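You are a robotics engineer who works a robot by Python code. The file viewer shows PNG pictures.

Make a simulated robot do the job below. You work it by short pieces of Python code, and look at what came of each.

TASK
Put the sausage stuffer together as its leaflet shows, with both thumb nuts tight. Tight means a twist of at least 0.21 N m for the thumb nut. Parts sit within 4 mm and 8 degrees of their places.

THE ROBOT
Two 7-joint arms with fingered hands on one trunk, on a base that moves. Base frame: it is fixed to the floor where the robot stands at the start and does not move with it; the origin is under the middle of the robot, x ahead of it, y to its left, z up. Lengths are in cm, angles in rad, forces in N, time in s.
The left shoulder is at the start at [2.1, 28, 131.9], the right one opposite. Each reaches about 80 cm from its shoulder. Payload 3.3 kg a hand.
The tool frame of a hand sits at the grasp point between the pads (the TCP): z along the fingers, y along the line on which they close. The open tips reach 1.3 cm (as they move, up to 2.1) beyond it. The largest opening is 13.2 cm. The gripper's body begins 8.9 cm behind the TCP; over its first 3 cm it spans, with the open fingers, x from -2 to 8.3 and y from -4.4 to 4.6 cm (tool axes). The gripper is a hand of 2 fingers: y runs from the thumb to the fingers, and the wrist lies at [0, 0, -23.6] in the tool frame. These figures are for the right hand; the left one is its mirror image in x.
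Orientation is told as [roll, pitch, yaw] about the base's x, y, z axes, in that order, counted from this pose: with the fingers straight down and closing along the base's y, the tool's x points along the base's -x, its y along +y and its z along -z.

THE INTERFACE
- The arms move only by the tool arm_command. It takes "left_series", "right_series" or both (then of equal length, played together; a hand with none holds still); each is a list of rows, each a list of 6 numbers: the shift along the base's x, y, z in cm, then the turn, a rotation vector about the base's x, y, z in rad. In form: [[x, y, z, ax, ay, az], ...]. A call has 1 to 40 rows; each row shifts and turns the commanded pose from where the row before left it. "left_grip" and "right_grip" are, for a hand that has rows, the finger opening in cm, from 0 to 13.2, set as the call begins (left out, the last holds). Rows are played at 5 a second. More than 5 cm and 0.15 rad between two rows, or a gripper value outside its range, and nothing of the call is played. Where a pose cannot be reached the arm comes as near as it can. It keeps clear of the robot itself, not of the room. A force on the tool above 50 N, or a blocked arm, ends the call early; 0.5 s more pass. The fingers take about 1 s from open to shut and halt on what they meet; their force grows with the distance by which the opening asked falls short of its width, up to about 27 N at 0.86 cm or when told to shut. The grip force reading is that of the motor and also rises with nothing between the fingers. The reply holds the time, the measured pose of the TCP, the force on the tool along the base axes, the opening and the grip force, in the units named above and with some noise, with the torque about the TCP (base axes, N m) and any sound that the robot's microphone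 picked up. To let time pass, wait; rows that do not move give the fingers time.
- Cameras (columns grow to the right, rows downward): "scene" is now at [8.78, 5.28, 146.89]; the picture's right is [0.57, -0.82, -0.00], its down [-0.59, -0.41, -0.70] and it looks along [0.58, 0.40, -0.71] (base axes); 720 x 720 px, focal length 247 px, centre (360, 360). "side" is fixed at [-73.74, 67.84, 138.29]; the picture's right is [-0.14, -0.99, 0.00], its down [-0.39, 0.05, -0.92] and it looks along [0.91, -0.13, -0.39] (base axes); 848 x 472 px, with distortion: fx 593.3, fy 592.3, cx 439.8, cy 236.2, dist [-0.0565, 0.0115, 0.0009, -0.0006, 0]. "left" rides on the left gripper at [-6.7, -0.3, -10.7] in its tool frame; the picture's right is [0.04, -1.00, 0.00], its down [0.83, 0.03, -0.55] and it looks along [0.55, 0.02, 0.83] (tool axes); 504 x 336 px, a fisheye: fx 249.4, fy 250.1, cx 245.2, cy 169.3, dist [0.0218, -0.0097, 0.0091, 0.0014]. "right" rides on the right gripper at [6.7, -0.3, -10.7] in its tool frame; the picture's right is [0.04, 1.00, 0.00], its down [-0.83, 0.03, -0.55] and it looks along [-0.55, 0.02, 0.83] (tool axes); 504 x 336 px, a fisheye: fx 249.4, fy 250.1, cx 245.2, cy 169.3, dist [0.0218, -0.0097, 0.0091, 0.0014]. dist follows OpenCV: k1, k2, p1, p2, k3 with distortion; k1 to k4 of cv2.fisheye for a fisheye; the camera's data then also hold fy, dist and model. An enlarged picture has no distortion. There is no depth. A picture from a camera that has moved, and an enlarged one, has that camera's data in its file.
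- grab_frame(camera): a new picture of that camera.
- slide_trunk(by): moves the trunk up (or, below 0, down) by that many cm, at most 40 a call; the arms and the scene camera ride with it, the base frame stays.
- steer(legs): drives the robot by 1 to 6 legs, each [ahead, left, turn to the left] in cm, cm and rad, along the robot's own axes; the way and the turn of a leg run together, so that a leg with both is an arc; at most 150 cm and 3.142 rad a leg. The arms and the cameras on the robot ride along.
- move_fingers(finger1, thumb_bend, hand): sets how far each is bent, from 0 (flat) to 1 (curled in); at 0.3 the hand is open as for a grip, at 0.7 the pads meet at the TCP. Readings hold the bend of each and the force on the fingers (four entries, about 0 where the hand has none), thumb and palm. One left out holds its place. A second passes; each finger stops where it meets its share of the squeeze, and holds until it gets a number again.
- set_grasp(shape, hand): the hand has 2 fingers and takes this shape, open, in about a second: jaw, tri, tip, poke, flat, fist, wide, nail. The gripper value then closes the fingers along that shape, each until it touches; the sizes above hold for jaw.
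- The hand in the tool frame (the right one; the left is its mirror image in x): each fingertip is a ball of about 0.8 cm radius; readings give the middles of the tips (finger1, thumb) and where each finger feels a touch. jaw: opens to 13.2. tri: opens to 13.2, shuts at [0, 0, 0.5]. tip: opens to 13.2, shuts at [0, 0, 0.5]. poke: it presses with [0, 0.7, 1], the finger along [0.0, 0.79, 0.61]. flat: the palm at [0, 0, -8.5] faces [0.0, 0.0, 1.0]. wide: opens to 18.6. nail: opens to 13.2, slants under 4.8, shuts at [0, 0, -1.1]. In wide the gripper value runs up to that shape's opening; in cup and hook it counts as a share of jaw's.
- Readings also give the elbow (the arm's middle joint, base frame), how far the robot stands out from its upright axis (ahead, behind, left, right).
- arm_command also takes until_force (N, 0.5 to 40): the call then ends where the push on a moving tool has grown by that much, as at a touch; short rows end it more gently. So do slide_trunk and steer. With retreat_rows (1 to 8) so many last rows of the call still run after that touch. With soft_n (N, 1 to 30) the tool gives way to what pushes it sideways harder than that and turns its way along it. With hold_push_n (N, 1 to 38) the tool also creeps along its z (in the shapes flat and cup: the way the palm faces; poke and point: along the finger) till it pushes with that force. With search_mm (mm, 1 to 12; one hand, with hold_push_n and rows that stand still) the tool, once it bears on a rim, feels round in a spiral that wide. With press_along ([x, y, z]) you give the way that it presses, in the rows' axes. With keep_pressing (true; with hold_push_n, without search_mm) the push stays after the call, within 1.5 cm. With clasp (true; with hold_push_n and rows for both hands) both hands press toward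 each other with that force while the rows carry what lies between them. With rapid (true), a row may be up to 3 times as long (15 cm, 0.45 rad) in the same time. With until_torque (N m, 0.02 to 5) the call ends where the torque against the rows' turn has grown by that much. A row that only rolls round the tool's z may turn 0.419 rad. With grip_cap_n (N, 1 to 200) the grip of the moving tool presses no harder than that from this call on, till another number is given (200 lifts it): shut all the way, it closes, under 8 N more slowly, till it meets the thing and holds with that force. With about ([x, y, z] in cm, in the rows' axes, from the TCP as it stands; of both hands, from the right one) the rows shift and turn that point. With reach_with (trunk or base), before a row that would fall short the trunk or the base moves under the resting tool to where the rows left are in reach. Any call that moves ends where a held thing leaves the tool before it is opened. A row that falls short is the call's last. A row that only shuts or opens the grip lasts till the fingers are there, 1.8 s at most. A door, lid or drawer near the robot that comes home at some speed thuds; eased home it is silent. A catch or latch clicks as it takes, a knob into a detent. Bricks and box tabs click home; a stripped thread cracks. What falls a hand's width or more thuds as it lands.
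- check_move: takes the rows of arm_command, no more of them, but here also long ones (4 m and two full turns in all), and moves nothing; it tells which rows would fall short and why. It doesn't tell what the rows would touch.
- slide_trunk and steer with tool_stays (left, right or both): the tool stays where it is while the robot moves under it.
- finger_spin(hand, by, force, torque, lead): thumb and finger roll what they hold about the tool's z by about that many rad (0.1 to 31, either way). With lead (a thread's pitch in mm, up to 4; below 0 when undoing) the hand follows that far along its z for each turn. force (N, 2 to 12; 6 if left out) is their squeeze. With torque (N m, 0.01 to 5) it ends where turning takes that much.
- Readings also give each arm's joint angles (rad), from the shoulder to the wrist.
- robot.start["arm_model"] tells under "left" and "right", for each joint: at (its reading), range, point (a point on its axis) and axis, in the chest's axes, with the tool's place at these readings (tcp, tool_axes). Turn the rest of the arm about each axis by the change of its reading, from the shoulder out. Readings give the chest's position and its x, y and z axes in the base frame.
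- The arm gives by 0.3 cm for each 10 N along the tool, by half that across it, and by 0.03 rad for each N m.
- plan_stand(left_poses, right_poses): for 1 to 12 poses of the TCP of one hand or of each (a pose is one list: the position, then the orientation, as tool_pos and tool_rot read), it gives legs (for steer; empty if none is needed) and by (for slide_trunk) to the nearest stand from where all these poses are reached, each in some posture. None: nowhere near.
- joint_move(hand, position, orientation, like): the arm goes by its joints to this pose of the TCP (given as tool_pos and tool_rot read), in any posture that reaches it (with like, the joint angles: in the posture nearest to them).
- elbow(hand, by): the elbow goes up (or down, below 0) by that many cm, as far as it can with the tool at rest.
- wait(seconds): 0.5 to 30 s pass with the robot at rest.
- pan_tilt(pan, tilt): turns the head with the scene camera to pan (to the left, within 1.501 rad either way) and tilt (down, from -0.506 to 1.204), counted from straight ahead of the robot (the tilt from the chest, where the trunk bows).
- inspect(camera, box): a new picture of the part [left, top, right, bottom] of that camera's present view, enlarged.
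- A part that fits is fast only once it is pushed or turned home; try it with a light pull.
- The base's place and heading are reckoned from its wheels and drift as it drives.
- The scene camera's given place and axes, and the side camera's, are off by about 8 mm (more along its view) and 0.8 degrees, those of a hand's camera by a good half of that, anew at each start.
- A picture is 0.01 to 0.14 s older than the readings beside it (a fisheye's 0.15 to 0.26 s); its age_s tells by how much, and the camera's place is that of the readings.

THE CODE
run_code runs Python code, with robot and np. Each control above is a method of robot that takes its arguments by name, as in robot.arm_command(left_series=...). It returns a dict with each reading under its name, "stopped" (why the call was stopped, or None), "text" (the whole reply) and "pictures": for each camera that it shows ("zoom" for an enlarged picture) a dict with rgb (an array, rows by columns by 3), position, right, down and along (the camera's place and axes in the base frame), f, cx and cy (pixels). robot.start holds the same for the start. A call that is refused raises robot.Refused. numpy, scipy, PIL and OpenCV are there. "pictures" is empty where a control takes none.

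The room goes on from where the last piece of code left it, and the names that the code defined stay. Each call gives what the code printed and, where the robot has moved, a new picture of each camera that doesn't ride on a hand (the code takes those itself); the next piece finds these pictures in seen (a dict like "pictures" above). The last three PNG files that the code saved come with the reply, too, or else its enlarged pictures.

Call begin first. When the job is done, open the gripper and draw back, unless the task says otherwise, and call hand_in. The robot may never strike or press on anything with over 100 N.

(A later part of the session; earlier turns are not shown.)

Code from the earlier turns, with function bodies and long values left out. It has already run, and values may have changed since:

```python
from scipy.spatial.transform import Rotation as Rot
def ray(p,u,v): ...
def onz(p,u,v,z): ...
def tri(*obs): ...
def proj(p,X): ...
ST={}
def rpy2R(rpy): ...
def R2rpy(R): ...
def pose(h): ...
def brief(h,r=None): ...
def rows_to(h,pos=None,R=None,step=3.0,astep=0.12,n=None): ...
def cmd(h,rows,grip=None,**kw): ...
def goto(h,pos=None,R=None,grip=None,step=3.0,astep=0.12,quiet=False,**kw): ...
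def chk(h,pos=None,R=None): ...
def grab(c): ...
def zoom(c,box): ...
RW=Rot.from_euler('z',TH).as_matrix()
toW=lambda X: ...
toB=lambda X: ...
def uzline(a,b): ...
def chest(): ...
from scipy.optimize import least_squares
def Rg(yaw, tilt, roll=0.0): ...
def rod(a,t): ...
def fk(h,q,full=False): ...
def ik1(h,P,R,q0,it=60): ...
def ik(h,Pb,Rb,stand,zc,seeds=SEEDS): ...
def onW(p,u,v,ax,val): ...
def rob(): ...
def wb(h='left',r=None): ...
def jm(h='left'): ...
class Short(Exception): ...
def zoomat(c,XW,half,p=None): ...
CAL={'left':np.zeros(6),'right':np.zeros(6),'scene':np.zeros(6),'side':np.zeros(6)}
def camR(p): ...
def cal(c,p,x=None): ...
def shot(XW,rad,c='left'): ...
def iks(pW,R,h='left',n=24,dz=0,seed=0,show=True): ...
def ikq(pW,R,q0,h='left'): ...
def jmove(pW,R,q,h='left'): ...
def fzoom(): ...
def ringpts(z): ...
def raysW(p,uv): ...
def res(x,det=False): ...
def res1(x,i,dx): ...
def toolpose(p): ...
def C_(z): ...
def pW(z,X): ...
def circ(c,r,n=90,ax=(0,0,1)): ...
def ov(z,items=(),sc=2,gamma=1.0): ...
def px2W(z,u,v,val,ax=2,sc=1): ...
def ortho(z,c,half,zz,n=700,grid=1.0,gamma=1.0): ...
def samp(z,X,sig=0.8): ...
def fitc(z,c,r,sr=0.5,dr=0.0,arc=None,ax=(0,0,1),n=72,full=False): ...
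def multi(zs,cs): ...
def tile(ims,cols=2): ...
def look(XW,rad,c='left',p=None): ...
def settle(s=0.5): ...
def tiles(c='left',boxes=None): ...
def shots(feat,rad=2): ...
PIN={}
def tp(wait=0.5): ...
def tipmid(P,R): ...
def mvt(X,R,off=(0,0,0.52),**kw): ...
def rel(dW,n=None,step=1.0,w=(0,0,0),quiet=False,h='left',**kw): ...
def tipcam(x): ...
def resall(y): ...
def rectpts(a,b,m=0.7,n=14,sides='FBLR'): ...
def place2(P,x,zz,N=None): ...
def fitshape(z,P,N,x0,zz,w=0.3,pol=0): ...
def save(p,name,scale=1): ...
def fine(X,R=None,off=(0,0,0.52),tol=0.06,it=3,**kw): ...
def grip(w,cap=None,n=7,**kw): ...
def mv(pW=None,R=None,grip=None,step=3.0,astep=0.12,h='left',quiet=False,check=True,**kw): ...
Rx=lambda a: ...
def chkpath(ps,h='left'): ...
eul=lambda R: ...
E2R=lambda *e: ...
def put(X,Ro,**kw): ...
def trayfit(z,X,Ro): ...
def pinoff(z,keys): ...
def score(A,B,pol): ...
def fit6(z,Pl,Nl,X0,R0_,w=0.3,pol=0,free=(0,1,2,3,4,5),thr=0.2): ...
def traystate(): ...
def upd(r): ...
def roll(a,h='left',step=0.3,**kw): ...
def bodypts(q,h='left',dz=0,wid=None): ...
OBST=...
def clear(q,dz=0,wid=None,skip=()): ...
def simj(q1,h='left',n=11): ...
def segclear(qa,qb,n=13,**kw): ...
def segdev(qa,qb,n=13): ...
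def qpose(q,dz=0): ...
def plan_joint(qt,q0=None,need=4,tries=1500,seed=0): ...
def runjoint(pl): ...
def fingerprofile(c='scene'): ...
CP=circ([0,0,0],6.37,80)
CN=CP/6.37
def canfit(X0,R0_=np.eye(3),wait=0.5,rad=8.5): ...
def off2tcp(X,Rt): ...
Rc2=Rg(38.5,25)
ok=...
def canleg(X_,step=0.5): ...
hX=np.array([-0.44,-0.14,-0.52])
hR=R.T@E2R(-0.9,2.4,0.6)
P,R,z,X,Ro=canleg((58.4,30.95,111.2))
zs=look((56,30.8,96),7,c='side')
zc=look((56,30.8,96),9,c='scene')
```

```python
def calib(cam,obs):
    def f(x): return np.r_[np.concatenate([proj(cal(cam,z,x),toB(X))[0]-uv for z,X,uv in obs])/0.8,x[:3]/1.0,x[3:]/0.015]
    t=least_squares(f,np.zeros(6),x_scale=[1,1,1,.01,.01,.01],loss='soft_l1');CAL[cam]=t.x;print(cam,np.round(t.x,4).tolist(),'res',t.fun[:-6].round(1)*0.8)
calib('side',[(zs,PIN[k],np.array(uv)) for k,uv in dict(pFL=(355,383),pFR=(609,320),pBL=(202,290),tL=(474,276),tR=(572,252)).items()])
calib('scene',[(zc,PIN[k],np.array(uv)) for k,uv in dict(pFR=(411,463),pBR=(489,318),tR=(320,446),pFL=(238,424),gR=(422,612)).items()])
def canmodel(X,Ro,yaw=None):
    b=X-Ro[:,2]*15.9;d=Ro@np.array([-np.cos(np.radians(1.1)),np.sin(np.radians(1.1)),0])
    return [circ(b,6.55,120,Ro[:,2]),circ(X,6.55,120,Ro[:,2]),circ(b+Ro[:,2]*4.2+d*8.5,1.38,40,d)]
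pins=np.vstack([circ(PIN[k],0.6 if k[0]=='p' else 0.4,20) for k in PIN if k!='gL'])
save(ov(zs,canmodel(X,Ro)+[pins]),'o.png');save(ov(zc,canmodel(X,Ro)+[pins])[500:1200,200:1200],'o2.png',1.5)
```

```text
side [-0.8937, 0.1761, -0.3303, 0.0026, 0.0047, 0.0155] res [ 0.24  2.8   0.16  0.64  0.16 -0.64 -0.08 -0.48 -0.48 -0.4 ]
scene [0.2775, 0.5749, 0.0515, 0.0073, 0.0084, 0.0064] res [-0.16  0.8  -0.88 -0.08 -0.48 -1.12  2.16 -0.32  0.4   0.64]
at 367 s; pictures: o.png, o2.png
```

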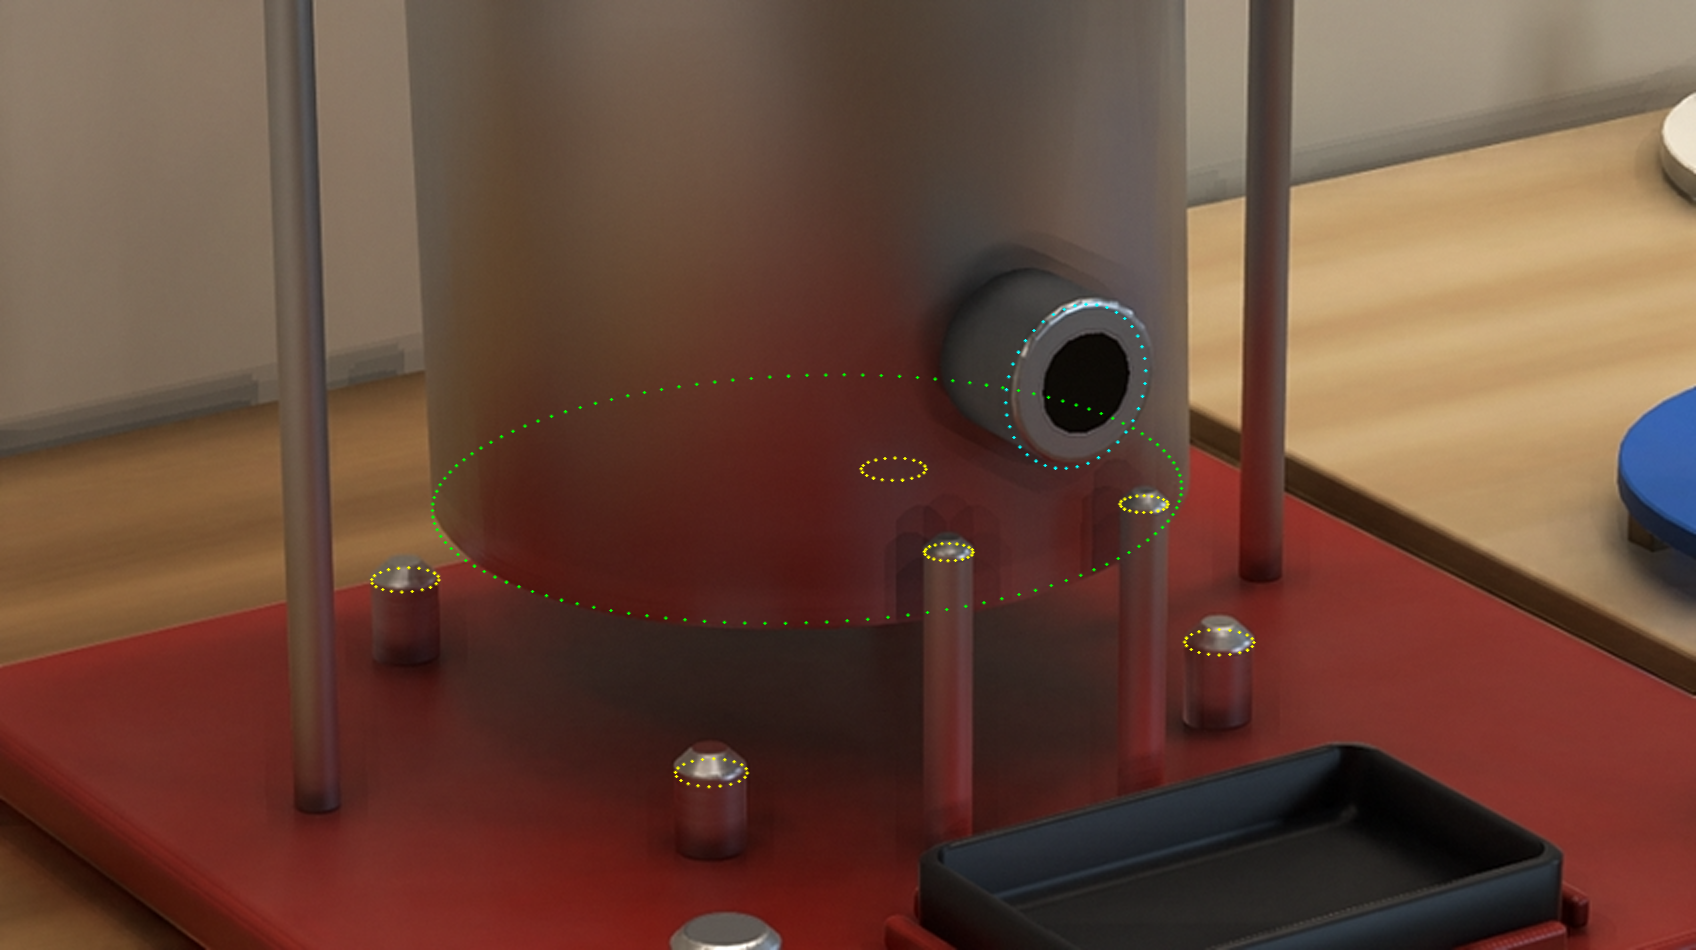

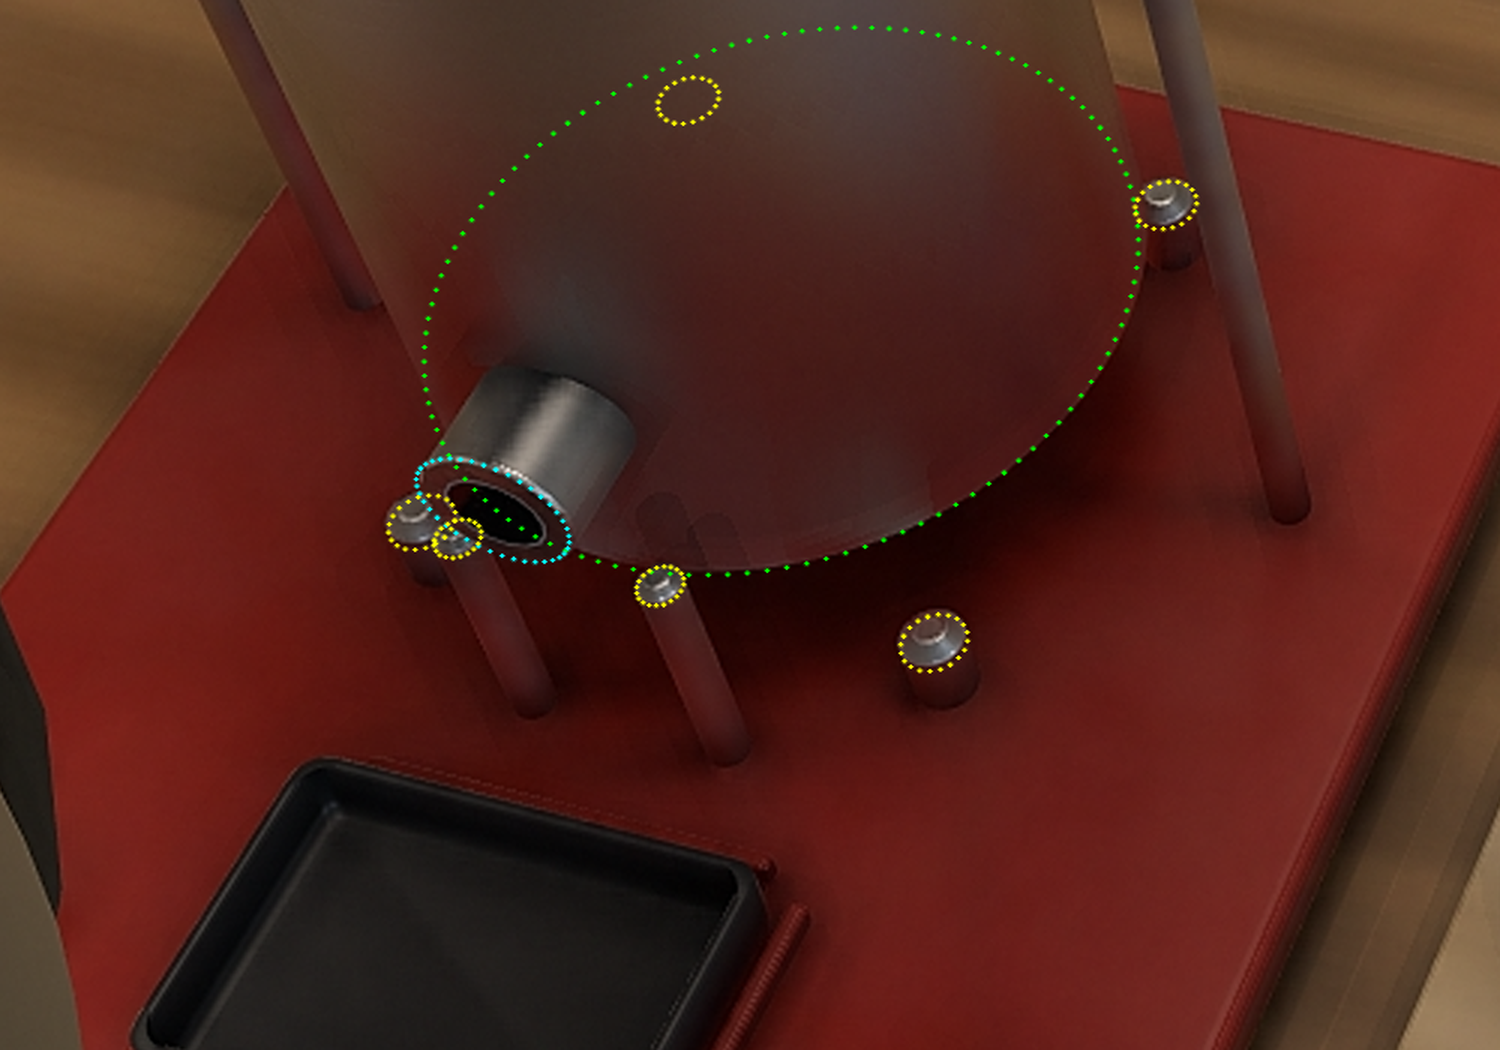

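```python
hX=R.T@(X-P);hR=R.T@Ro
def canst():
    P,R=tp(0.6);P,R,z,X,Ro,n=canfit(P+R@hX,R@hR,wait=0);b=X-Ro[:,2]*15.9
    print(ST['t'],'bottom',b,eul(Ro),n,R.T@(X-P),'F',toW(ST['left_ft_force']));return X,Ro,b
tgt=np.array([57.87,30.84])
rel((-0.1,0.15,-1.3),step=0.15,until_force=5,quiet=True);X,Ro,b=canst()
for i in range(4):
    d=np.clip(tgt-b[:2],-0.15,0.15)*0.6
    r=rel(np.r_[d,-0.5],step=0.125,until_force=5,quiet=True);X,Ro,b=canst()
    if r['stopped'] or toW(ST['left_ft_force'])[2]>-18: break
zs=look((56,30.8,96),7,c='side');zc=look((56,30.8,96),9,c='scene')
save(tile([ov(zs,canmodel(X,Ro),1),ov(zc,canmodel(X,Ro)+[pins],2)[500:1200,200:1200]]),'o.png')
```

```text
369.4 bottom [57.67 30.69 94.05] [-0.77  2.37  0.41] 73 [-0.41 -0.16 -0.48] F [  0.51  -0.34 -23.2 ]
371.3 bottom [57.9  31.   93.51] [-0.13  1.36  0.43] 74 [-0.37 -0.15 -0.5 ] F [  0.78   0.75 -24.4 ]
373.2 bottom [57.69 30.79 93.21] [-0.55  2.28  0.43] 74 [-0.4  -0.15 -0.48] F [ -0.07   1.79 -22.  ]
375.2 bottom [57.54 30.62 92.73] [-1.22  3.6   0.37] 74 [-0.46 -0.17 -0.42] F [ -0.14   1.16 -23.6 ]
377.0 bottom [57.88 30.96 91.98] [-0.05  1.88  0.43] 73 [-0.34 -0.17 -0.49] F [  0.33   0.73 -23.2 ]
at 377 s; pictures: scene, side, o.png
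```

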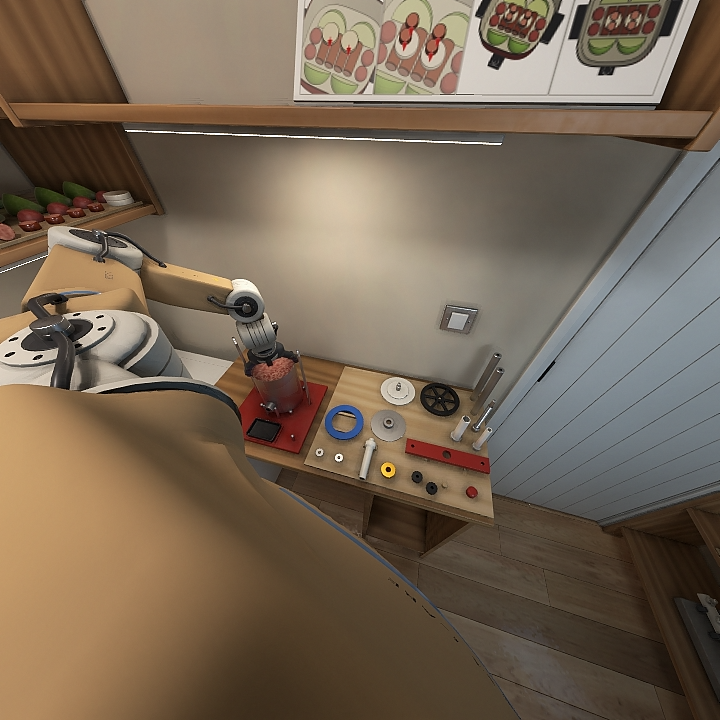

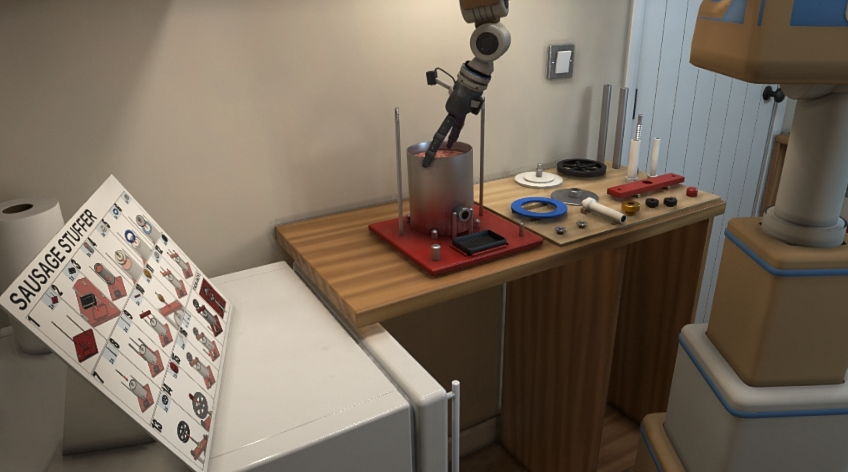

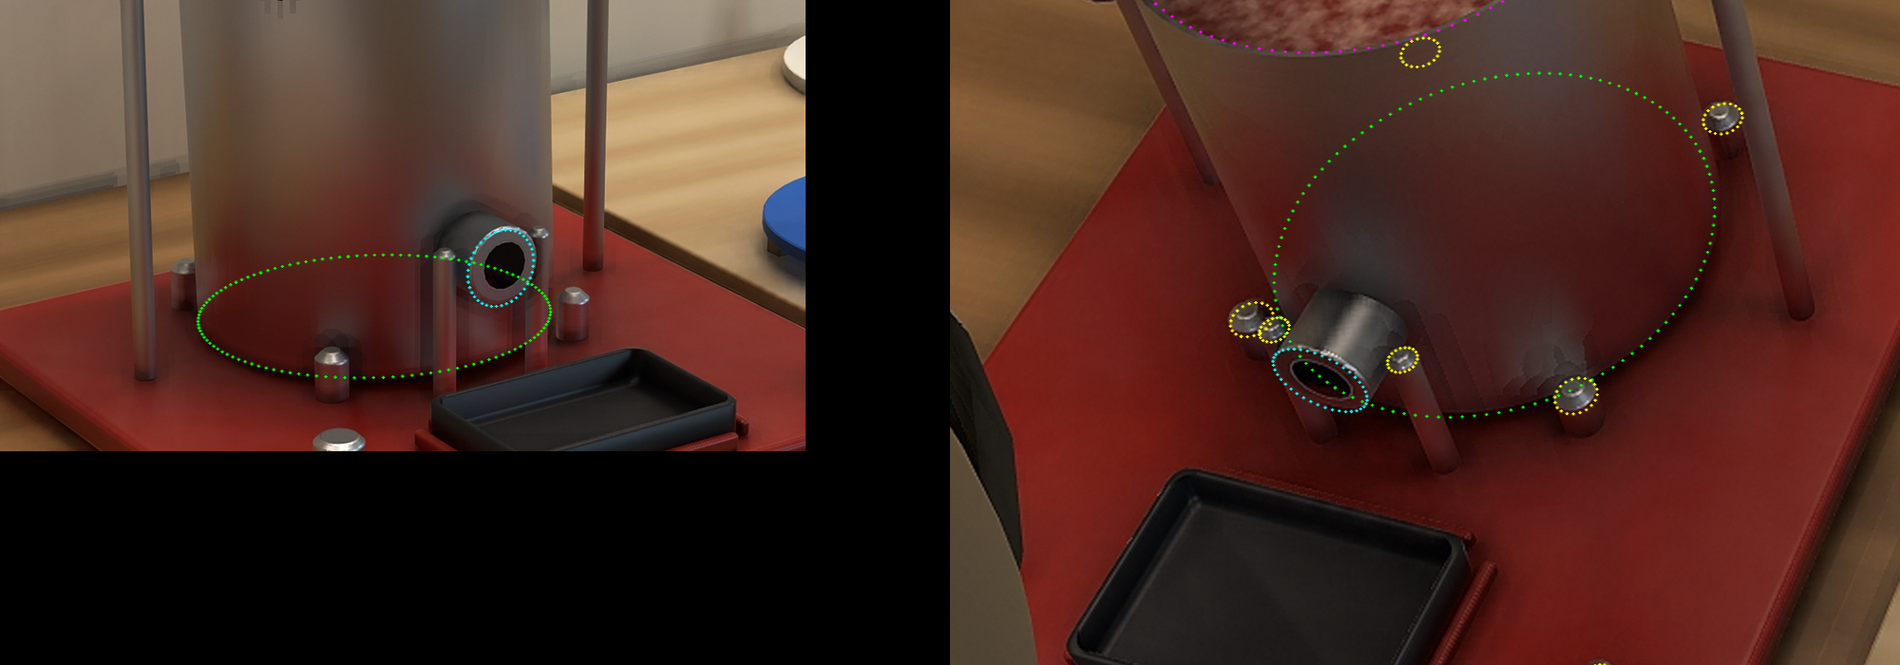

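```python
for i in range(8):
    r=cmd('left',[np.r_[toB((-0.04,0,-0.1)),0,0,0]]*3+[[0]*6]*3);F=toW(r['left_ft_force']);print(F,toW(r['left_tool_pos']))
    if F[2]>-4: break
X,Ro,b=canst()
grip(14.6,n=6)
rel((0,0,6),step=1)
P,R=tp();z=look((57.9,30.8,107.5),8);X,Ro,n=fit6(z,CP,CN,(57.9,30.8,107.55),np.eye(3),w=0.3,pol=1,free=(0,1,2,3,4));print(X,eul(Ro),n);CANC=X.copy()
zs=look((56,30.8,96),7,c='side');zc=look((56,30.8,96),9,c='scene')
save(tile([ov(zs,canmodel(X,np.eye(3)),1),ov(zc,[pins],2)[500:1200,200:1200]]),'o.png')
```

```text
[ -1.58  -1.81 -18.  ] [ 58.27  31.09 107.23]
[ -1.74  -3.6  -12.8 ] [ 57.95  30.87 107.18]
[-0.78 -4.15 -6.5 ] [ 57.9   30.88 107.06]
[ 1.21 -2.41 -0.1 ] [ 57.88  30.89 107.03]
382.8 bottom [57.91 30.8  91.77] [0.31 0.95 0.5 ] 74 [-0.4  -0.22 -0.57] F [ 1.46 -2.85  0.4 ]
t 386.9 W [ 57.89  30.81 107.78] roll,tilt,yaw [-0.34 25.1  38.67] F [-0.3 -0.5 -0.1] M [ 0.01 -0.01  0.  ] w 14.69 gf 0.1 stop: None
  fingers [0.0, 0.0, 0.0, 0.0, 0.1, 0.0] [[0.05, 8.09, 0.17], [0.03, -8.18, 0.09]]
t 388.5 W [ 57.68  31.19 112.18] roll,tilt,yaw [-0.46 25.1  38.5 ] F [0.6 0.6 0.3] M [-0.    0.04 -0.01] w 14.69 gf 0.1 stop: None
[ 58.05  30.71 107.79] [ 0.28 -0.04 -0.  ] 80
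at 389 s; pictures: scene, side, o.png
```

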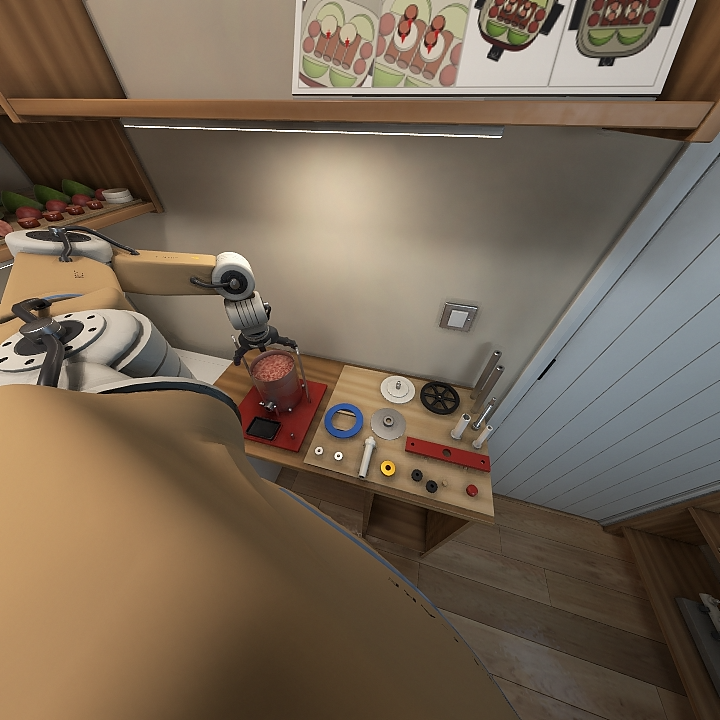

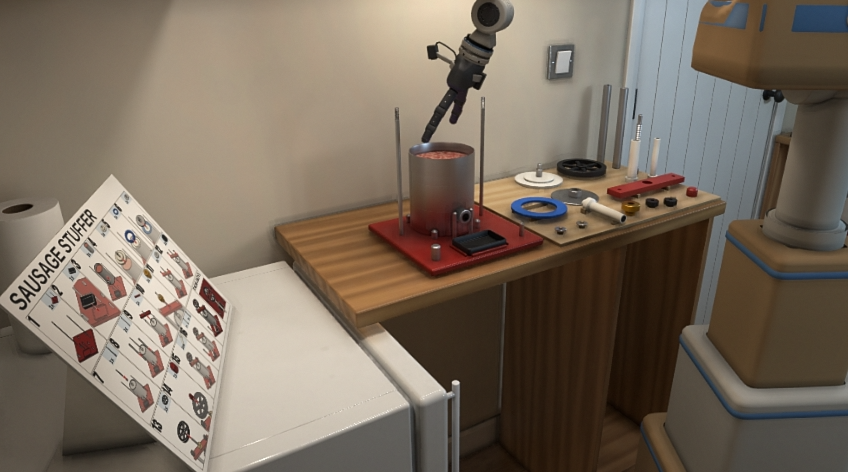

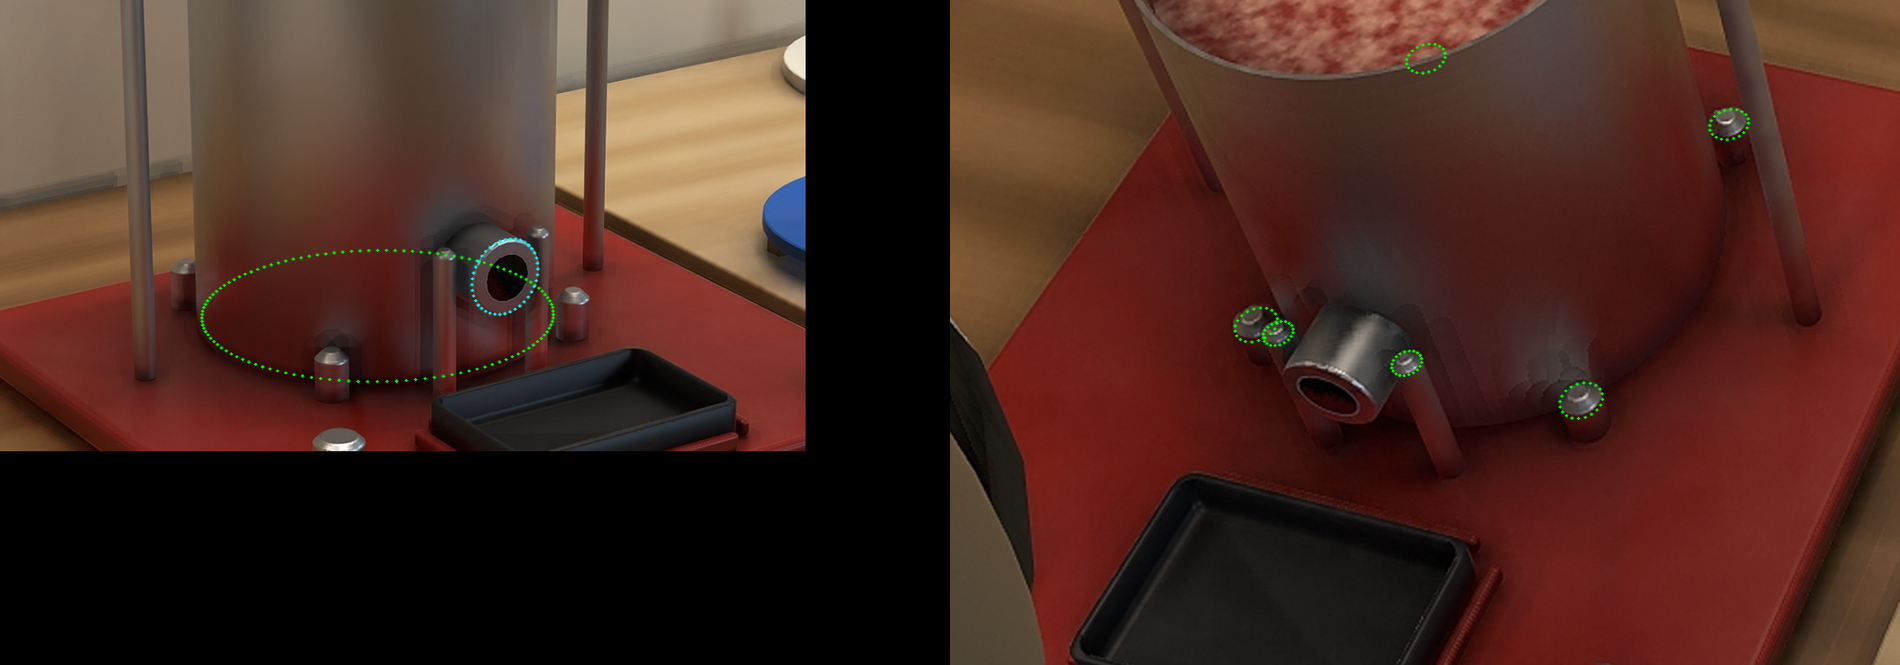

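```python
OBST['can']=((57.95,30.7),6.6,107.8)
def simpath(ps,dz=0,q0=None,wid=2,skip=(),verbose=False):
    c,C=chest();c=c+[0,0,dz];q=np.array(ST['left_joint angles']) if q0 is None else np.array(q0);out=[]
    X0,R0_=ps[0]
    for X1,R1 in ps:
        n=max(1,int(np.linalg.norm(np.array(X1)-X0)/4),int(Rot.from_matrix(R1@R0_.T).magnitude()/0.2));w=Rot.from_matrix(R1@R0_.T).as_rotvec();mm=9;ee=0;cl=(99,'')
        for s_ in np.linspace(0,1,n+1)[1:]:
            X=np.array(X0)+(np.array(X1)-X0)*s_;R=Rot.from_rotvec(w*s_).as_matrix()@R0_
            q,e,m=ik1('left',C.T@(toB(X)-c),C.T@R,q,it=22);mm=min(mm,m);ee=max(ee,e);cl=min(cl,clear(q,dz=dz,wid=wid,skip=skip))
        out.append((round(float(mm),2) if ee<0.004 else 'X'));X0,R0_=np.array(X1,float),R1
        if verbose: print('   ',X1,q,'m',out[-1],cl)
    return out
def here(): return toW(pose('left')[0]),pose('left')[1]
path=[here(),((70,30.7,114),Rg(20,25)),((71,5,112),Rg(0,25)),((71.4,-7,100),Rg(-15,25)),((71.4,-7,94),Rg(-15,25)),((71,5,113),Rg(0,25)),((70,30.7,114),Rg(20,25)),((58,30.7,114),Rg(20,25)),((58,30.7,108),Rg(20,25))]
for dz in (0,-5,-10,-15): print(dz,simpath(path,dz))
simpath(path,-10,verbose=True)
```

```text
0 [0.21, 0.28, 0.42, 0.55, 0.41, 0.44, 0.43, 0.33, 0.56]
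-5 [0.05, 0.1, 0.12, 0.45, 0.59, 0.35, 0.23, 0.08, 0.46]
-10 [0.36, 0.49, 0.16, 'X', 'X', 'X', 0.25, 0.33, 0.38]
-15 [0.35, 0.39, 0.14, 'X', 'X', 'X', 0.22, 0.34, 0.34]
    [ 57.73  31.19 112.22] [ 0.1   2.05 -0.46  2.15 -1.09 -0.22 -1.42] m 0.36 (2.8, 'can')
    (70, 30.7, 114) [-0.31  2.03 -0.11  1.61 -0.9   0.03 -2.02] m 0.49 (3.4, 'can')
    (71, 5, 112) [-0.96  2.4   0.58  1.64 -0.9  -0.02 -1.78] m 0.16 (6.0, 'wall')
    (71.4, -7, 100) [-1.15  2.57  0.55  1.38 -0.55 -0.05 -1.84] m X (1.6, 'wall')
    (71.4, -7, 94) [-1.15  2.57  0.46  1.36 -0.41 -0.11 -1.79] m X (-1.2, 'wall')
    (71, 5, 113) [-0.93  2.4   0.58  1.64 -0.92 -0.   -1.79] m X (1.4, 'wall')
    (70, 30.7, 114) [-0.31  2.02 -0.1   1.6  -0.92  0.02 -2.03] m 0.25 (6.2, 'wall')
    (58, 30.7, 114) [ 0.37  2.1  -0.7   2.18 -0.95 -0.16 -1.85] m 0.33 (3.2, 'rodR')
    (58, 30.7, 108) [ 0.36  1.96 -0.83  2.14 -0.87 -0.33 -1.9 ] m 0.38 (-1.2, 'can')
at 389 s; pictures: none, as the robot has not moved
```

```python
mv((70,30.7,113),Rg(30,25));upd(robot.set_grasp(shape='jaw',hand='left'))
mv((71,8,110),Rg(5,25),grip=7);jm()
mv((68,-2,103),Rg(-10,25));settle();pa=look((71.4,-7,92),7.5)
mv((71.3,-7.2,100),Rg(-15,25));jm();settle();p=grab('left');pb=look((71.4,-7,92),7.5,p=p);pc=look((71.4,-7,94),2,p=p)
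cs=[fitc(z,(71.4,-7.2,91.4),6.2,sr=0.8,dr=0.15) for z in(pa,pb)];print(cs,multi([pa,pb],[c_[0] for c_ in cs]))
cs2=[fitc(z,cs[1][0]+[0,0,0.5],3.85,sr=0.3,dr=0.2) for z in(pa,pb)];print(cs2,multi([pa,pb],[c_[0] for c_ in cs2]))
c0=cs[1][0][:2]
zs=look(np.r_[c0,93],3,c='side')
st=[circ(np.r_[c0,zz],r_,40) for zz,r_ in((91.9,0.75),(93.8,0.75),(95.2,0.5))]
save(tile([ov(pa,[circ(*cs[0][:2]),circ(*cs2[0][:2])]+st,1),ov(pb,[circ(*cs[1][:2]),circ(*cs2[1][:2])],1),ortho(pc,c0,1.6,93.8,504,0.5),ov(zs,st,1)[:,170:674]],2),'o.png',1.3)
```

```text
t 390.6 W [ 69.89  30.64 113.03] roll,tilt,yaw [-0.17 24.92 29.85] F [-0.7  0.4 -0.7] M [-0.01 -0.02  0.01] w 14.69 gf 0.1 stop: None
t 393.7 W [ 71.31   7.9  110.08] roll,tilt,yaw [ 0.23 25.04  4.81] F [0.2 0.  0.2] M [-0.02  0.01  0.01] w 6.99 gf 0.1 stop: None
q [ 1.51  0.95 -1.9   1.47 -1.01 -0.4  -2.02] margin [1.46 1.35 0.67 1.04 0.45 1.61 0.98] elbow [ 49.25  23.01 145.72] chest z 148.02
t 395.4 W [ 67.92  -1.9  103.03] roll,tilt,yaw [  0.    24.81 -10.03] F [-0.1  0.2 -1. ] M [-0.02  0.01  0.01] w 6.99 gf 0.2 stop: None
t 397.1 W [ 71.09  -7.19 100.06] roll,tilt,yaw [  0.17  25.15 -14.9 ] F [-0.4  0.1  0. ] M [ 0.04 -0.01  0.02] w 6.99 gf 0.0 stop: None
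q [ 1.27  0.47 -1.96  0.95 -0.69 -0.26 -2.34] margin [1.7  0.87 0.61 0.91 0.78 1.75 0.66] elbow [ 48.77  10.36 138.93] chest z 147.84
[(array([71.14, -7.19, 91.4 ]), 6.15, 65), (array([71.19, -7.33, 91.4 ]), 6.135, 65)] (array([71.18, -7.31, 90.83]), array([0.01, 0.01]))
[(array([71.14, -7.19, 91.9 ]), 3.857, 59), (array([71.2 , -7.33, 91.9 ]), 3.849, 72)] (array([71.18, -7.31, 91.32]), array([0.01, 0.01]))
at 398 s; pictures: scene, side, o.png
```

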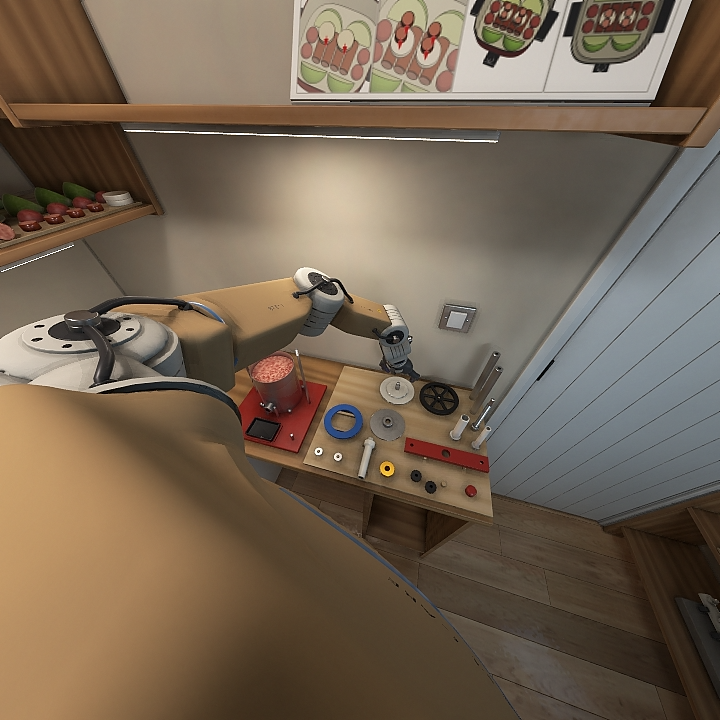

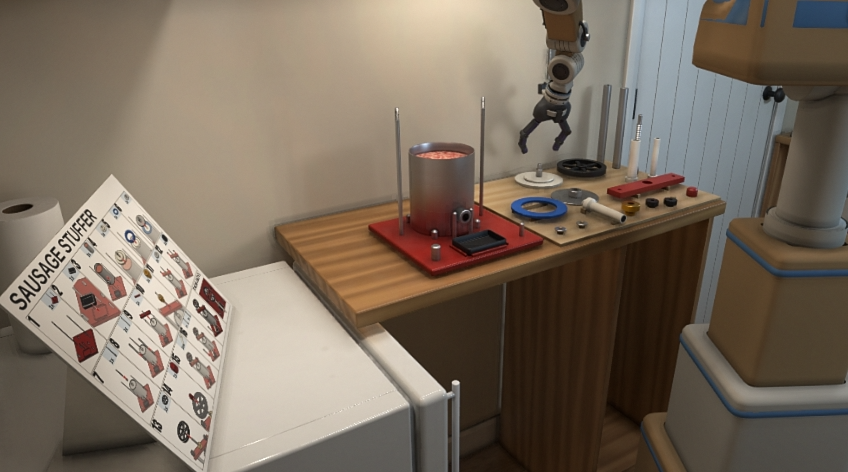

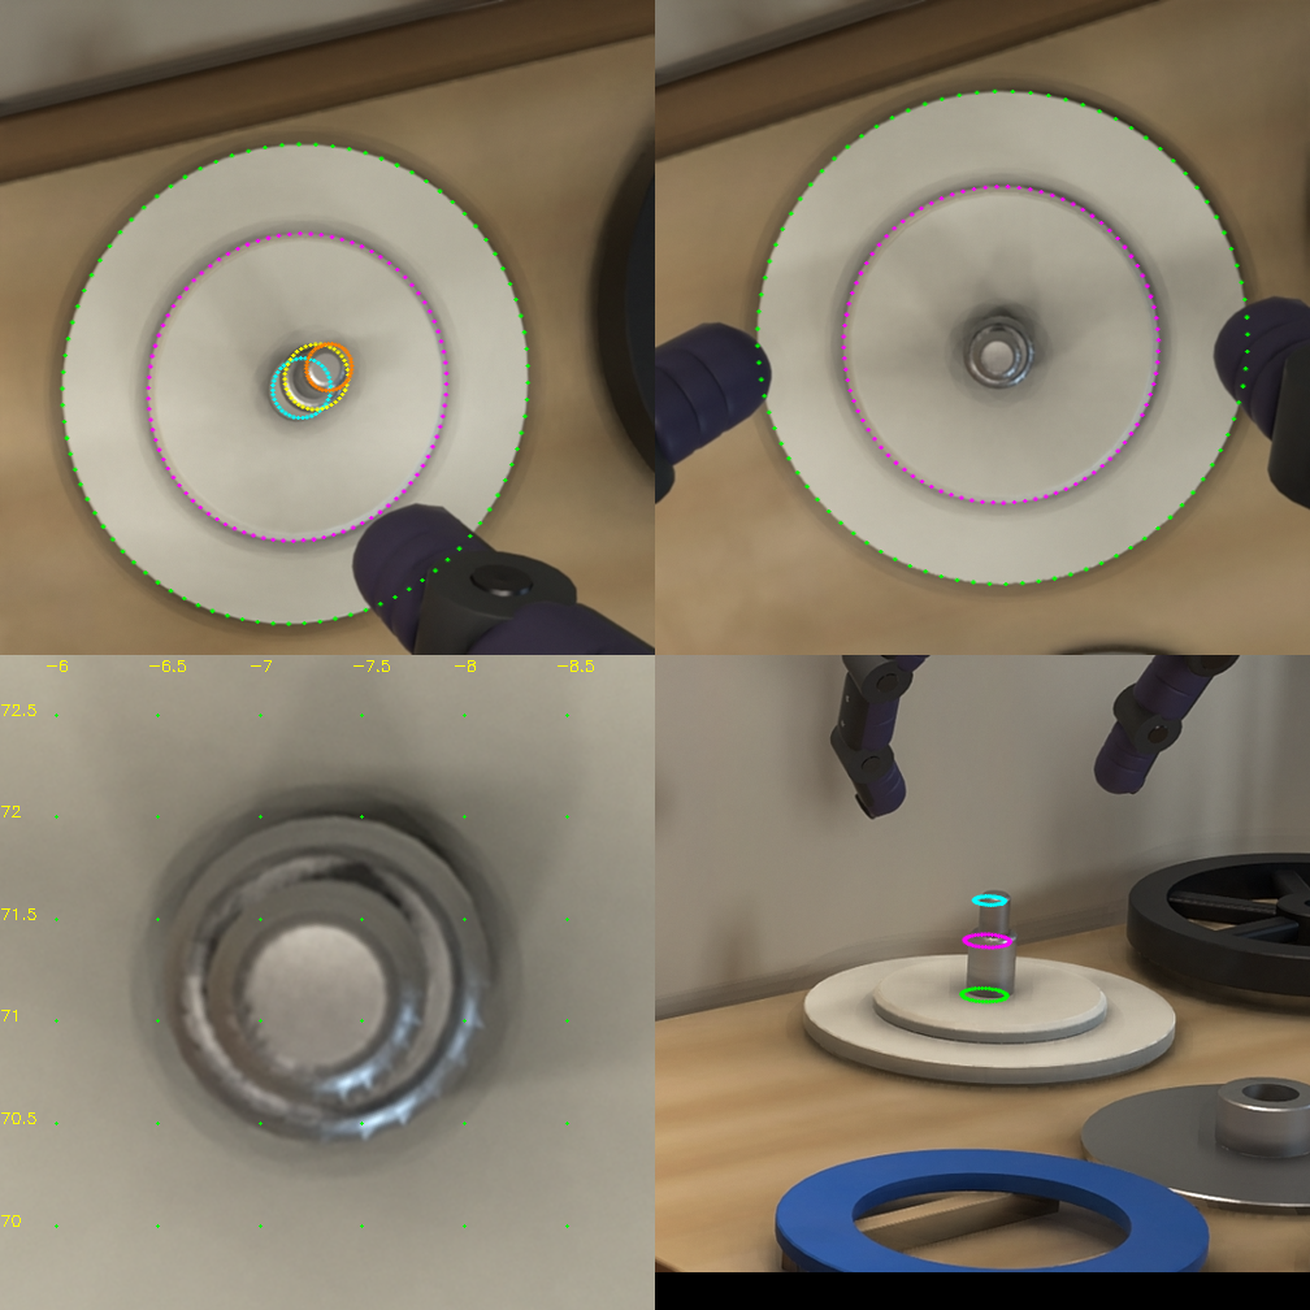

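```python
def rr(r): 
    for l in r['text'].split('\n'):
        if 'sound' in l or 'heard' in l or 'click' in l: print('   >>',l)
PP=np.vstack([circ([0,0,0],6.14,60),circ([0,0,0.5],3.85,40)]);PN=PP*[1,1,0]/np.linalg.norm(PP[:,:2],axis=1)[:,None]
Rp=Rg(-15,22)
mvt((71.2,-7.33,96.5),Rp,grip=3.2,step=1);P,R=fine((71.2,-7.33,94.5),Rp)
z=look((71.2,-7.3,91.6),7);X,Ro,n=fit6(z,PP,PN,(71.2,-7.33,91.4),np.eye(3),w=0.3,pol=-1,free=(0,1));print(X,n,P+R@[0,0,0.52])
rel(np.r_[X[:2],93.2]-(P+R@[0,0,0.52]),step=0.25,until_force=1.5)
P,R=tp();z=look((71.2,-7.3,91.6),7);X,Ro,n=fit6(z,PP,PN,X,np.eye(3),w=0.3,pol=-1,free=(0,1));print(X,n,P+R@[0,0,0.52])
grip(0,12,n=8);print(ST.get('left_touch'))
P,R=tp();z=look((71.2,-7.3,91.6),7);X,Ro,n=fit6(z,PP,PN,X,np.eye(3),w=0.3,pol=-1,free=(0,1));print(X,n,R.T@(X-P));hX=R.T@(X-P);hR=R.T@Ro
rel((0,0,1),step=0.2)
def infit(Pl,Nl,rad,pol=0,free=(0,1,2,3,4),w=0.25,wait=0.5,upd_=True,thr=0.2):
    global hX,hR
    P,R=tp(wait);z=look(P+R@hX,rad);X,Ro,n=fit6(z,Pl,Nl,P+R@hX,R@hR,w=w,pol=pol,free=free,thr=thr)
    print(ST['t'],'obj',X,eul(Ro),n,'/',len(Pl),'in hand',R.T@(X-P),'F',toW(ST['left_ft_force']).round(1),ST.get('left_touch'))
    if upd_: hX=R.T@(X-P);hR=R.T@Ro
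    return z,X,Ro
z,X,Ro=infit(PP,PN,7,-1);z,X,Ro=infit(PP,PN,7,-1,wait=3)
save(tile([ov(z,[X+PP@Ro.T],1),look(X+[0,0,2],3,c='side')['rgb']]),'o.png',1.3)
```

```text
t 399.3 W [71.05 -7.18 96.96] roll,tilt,yaw [ -0.06  21.94 -14.78] F [-0.5 -0.9 -0.7] M [ 0.01 -0.   -0.02] w 3.1 gf 0.1 stop: None
[71.21 -7.33 91.4 ] 85 [71.01 -7.36 94.34]
t 405.9 W [71.11 -7.26 93.56] roll,tilt,yaw [ -0.17  22.52 -14.78] F [ 0.2 -0.1  0.6] M [0.02 0.   0.02] w 3.18 gf 0.1 stop: None
[71.35 -7.3  91.4 ] 86 [71.29 -7.34 93.14]
t 408.7 W [71.14 -7.25 93.51] roll,tilt,yaw [ -0.23  22.52 -14.67] F [0.6 0.2 1.4] M [-0.02  0.01  0.  ] w 1.28 gf 9.2 stop: None
  fingers [7.6, 0.1, 0.0, 0.1, 10.4, 0.0] [[-0.08, 1.46, 0.54], [0.01, -1.24, 0.41]]
[[0.07, 0.74, 0.52], [0.12, -0.91, 0.71]]
[71.22 -7.34 91.4 ] 40 [0.66 0.06 2.29]
t 411.4 W [71.05 -7.19 94.67] roll,tilt,yaw [ -0.11  22.23 -14.78] F [ 0.6  0.2 -1.7] M [-0.03 -0.02  0.01] w 1.27 gf 12.1 stop: None
411.9 obj [71.33 -7.2  92.51] [0.08 0.13 0.05] 84 / 100 in hand [0.65 0.09 2.13] F [ 0.4  0.2 -1.7] [[0.01, 0.81, 0.56], [0.0, -0.69, 0.35]]
414.9 obj [71.33 -7.21 92.51] [0.1  0.15 0.05] 84 / 100 in hand [0.65 0.09 2.13] F [ 0.4 -0.2 -1.5] [[0.01, 0.83, 0.54], [0.08, -0.69, 0.4]]
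at 415 s; pictures: scene, side, o.png
```

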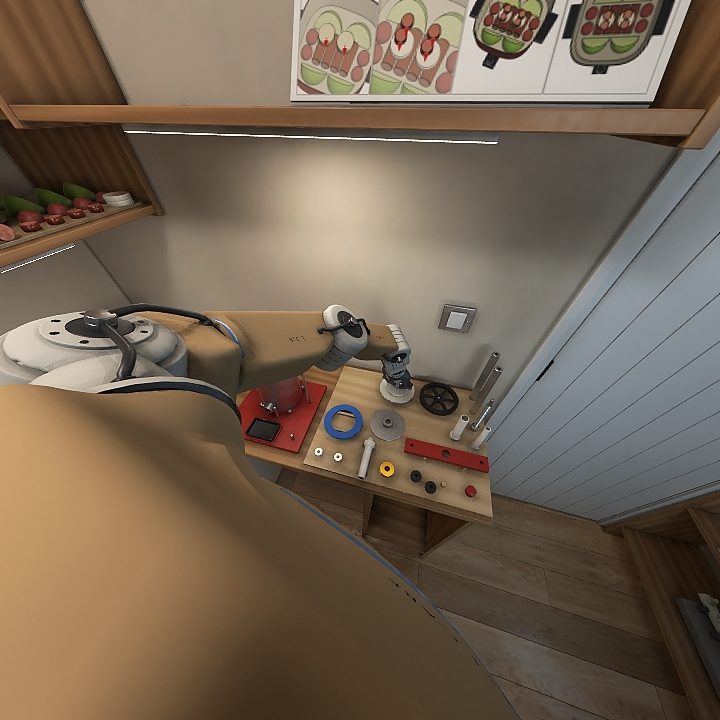

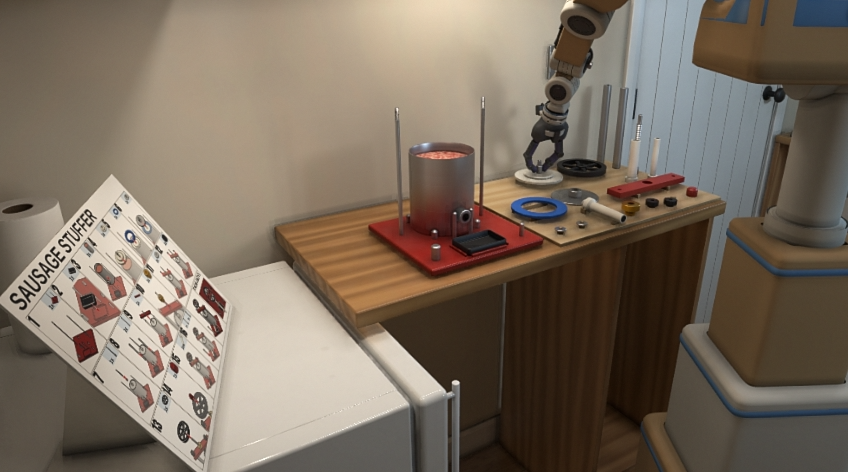

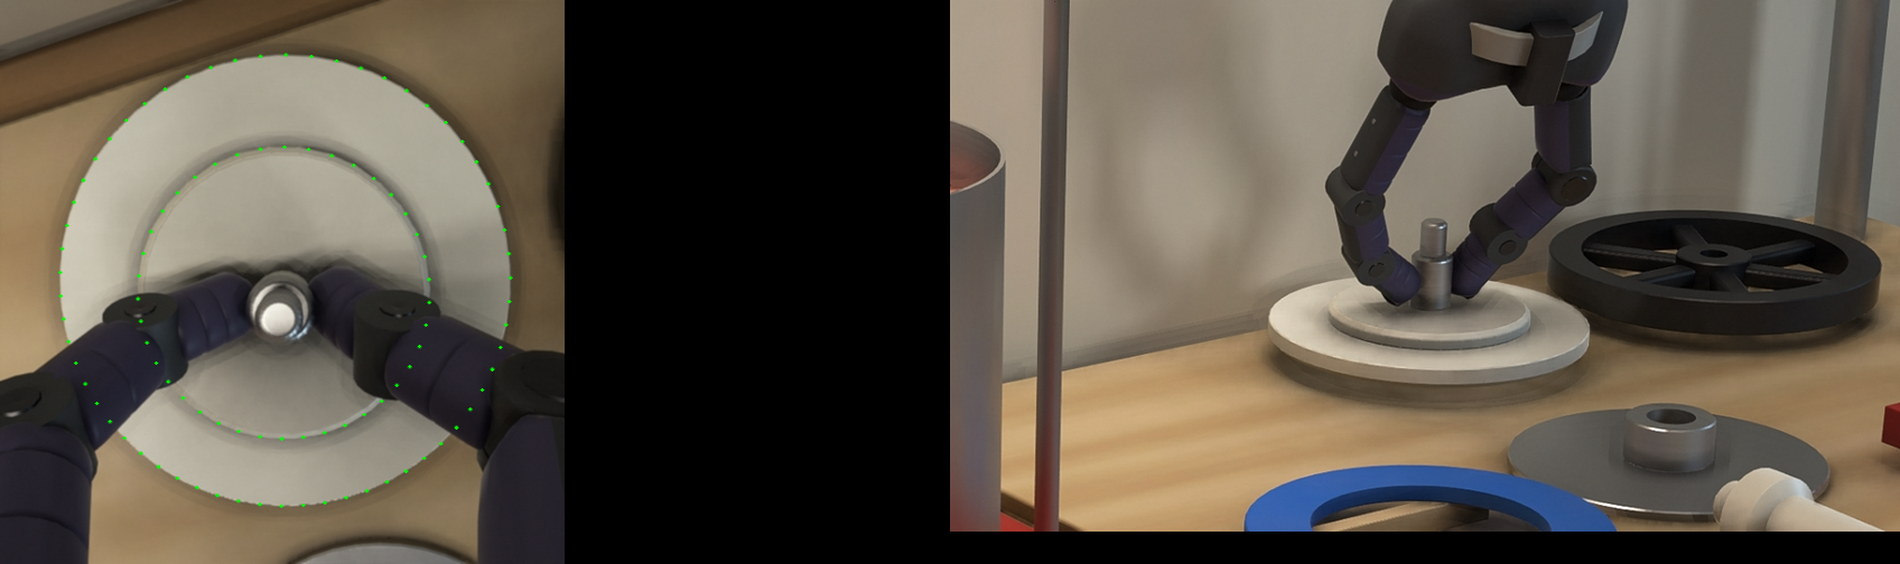

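```python
def level(yaw):
    "object rotation, level, such that the hand's yaw is about yaw"
    P,R=pose('left');R=RW.T@R;Ro=R@hR
    ax=np.cross(Ro[:,2],[0,0,1]);Rl=Rot.from_rotvec(ax/max(np.linalg.norm(ax),1e-9)*np.arcsin(np.linalg.norm(ax))).as_matrix()
    Rh=Rl@R;y0=np.degrees(np.arctan2(-Rh[0,1],Rh[1,1]));return E2R(0,0,yaw-y0)@Rl@Ro
def chkobj(ps): return chkpath([(np.array(X)-level(y)@hR.T@hX,RW@level(y)@hR.T) for X,y in ps])
route=[((71.3,-5,93.5),-12),((71.5,13,93.5),10),((71.5,15,110.3),15),((70,30.7,110.3),25),((57.95,30.7,110.3),25)]
if chkobj(route+[((57.95,30.7,105.5),25)]):
    for X_,y in route:
        put(X_,level(y),step=1.0,astep=0.04,quiet=True);z,X,Ro=infit(PP,PN,7,-1)
    jm();save(tile([ov(z,[X+PP@Ro.T],1),look(X,6,c='side')['rgb']]),'o.png',1.3)
```

```text
every row is in reach
417.2 obj [71.21 -5.1  93.5 ] [0.19 0.12 2.71] 86 / 100 in hand [0.65 0.09 2.13] F [-0.5  0.2 -1. ] [[-0.02, 0.84, 0.52], [0.02, -0.69, 0.36]]
422.3 obj [71.53 13.03 93.45] [ 0.04  0.14 24.78] 82 / 100 in hand [0.65 0.09 2.13] F [-0.7  0.3 -2.3] [[0.02, 0.74, 0.51], [-0.04, -0.66, 0.43]]
426.7 obj [ 71.25  15.03 110.25] [ 0.25  0.06 29.88] 79 / 100 in hand [0.65 0.08 2.14] F [-0.   0.4 -2.1] [[0.04, 0.81, 0.45], [0.0, -0.76, 0.3]]
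430.8 obj [ 69.99  30.87 110.07] [-1.97 -0.03 39.77] 79 / 100 in hand [0.65 0.07 2.12] F [ 0.2  0.6 -2.1] [[-0.01, 0.88, 0.52], [-0.03, -0.66, 0.33]]
434.4 obj [ 58.03  30.64 110.42] [ 0.18  0.15 40.18] 79 / 100 in hand [0.65 0.07 2.11] F [ 0.7  0.3 -2.5] [[-0.07, 0.96, 0.47], [-0.04, -0.71, 0.45]]
q [ 1.59  1.71 -1.83  2.01 -1.26 -0.48 -1.9 ] margin [1.38 0.86 0.73 0.5  0.21 1.53 1.11] elbow [ 35.62  40.21 146.58] chest z 147.17
at 434 s; pictures: scene, side, o.png
```

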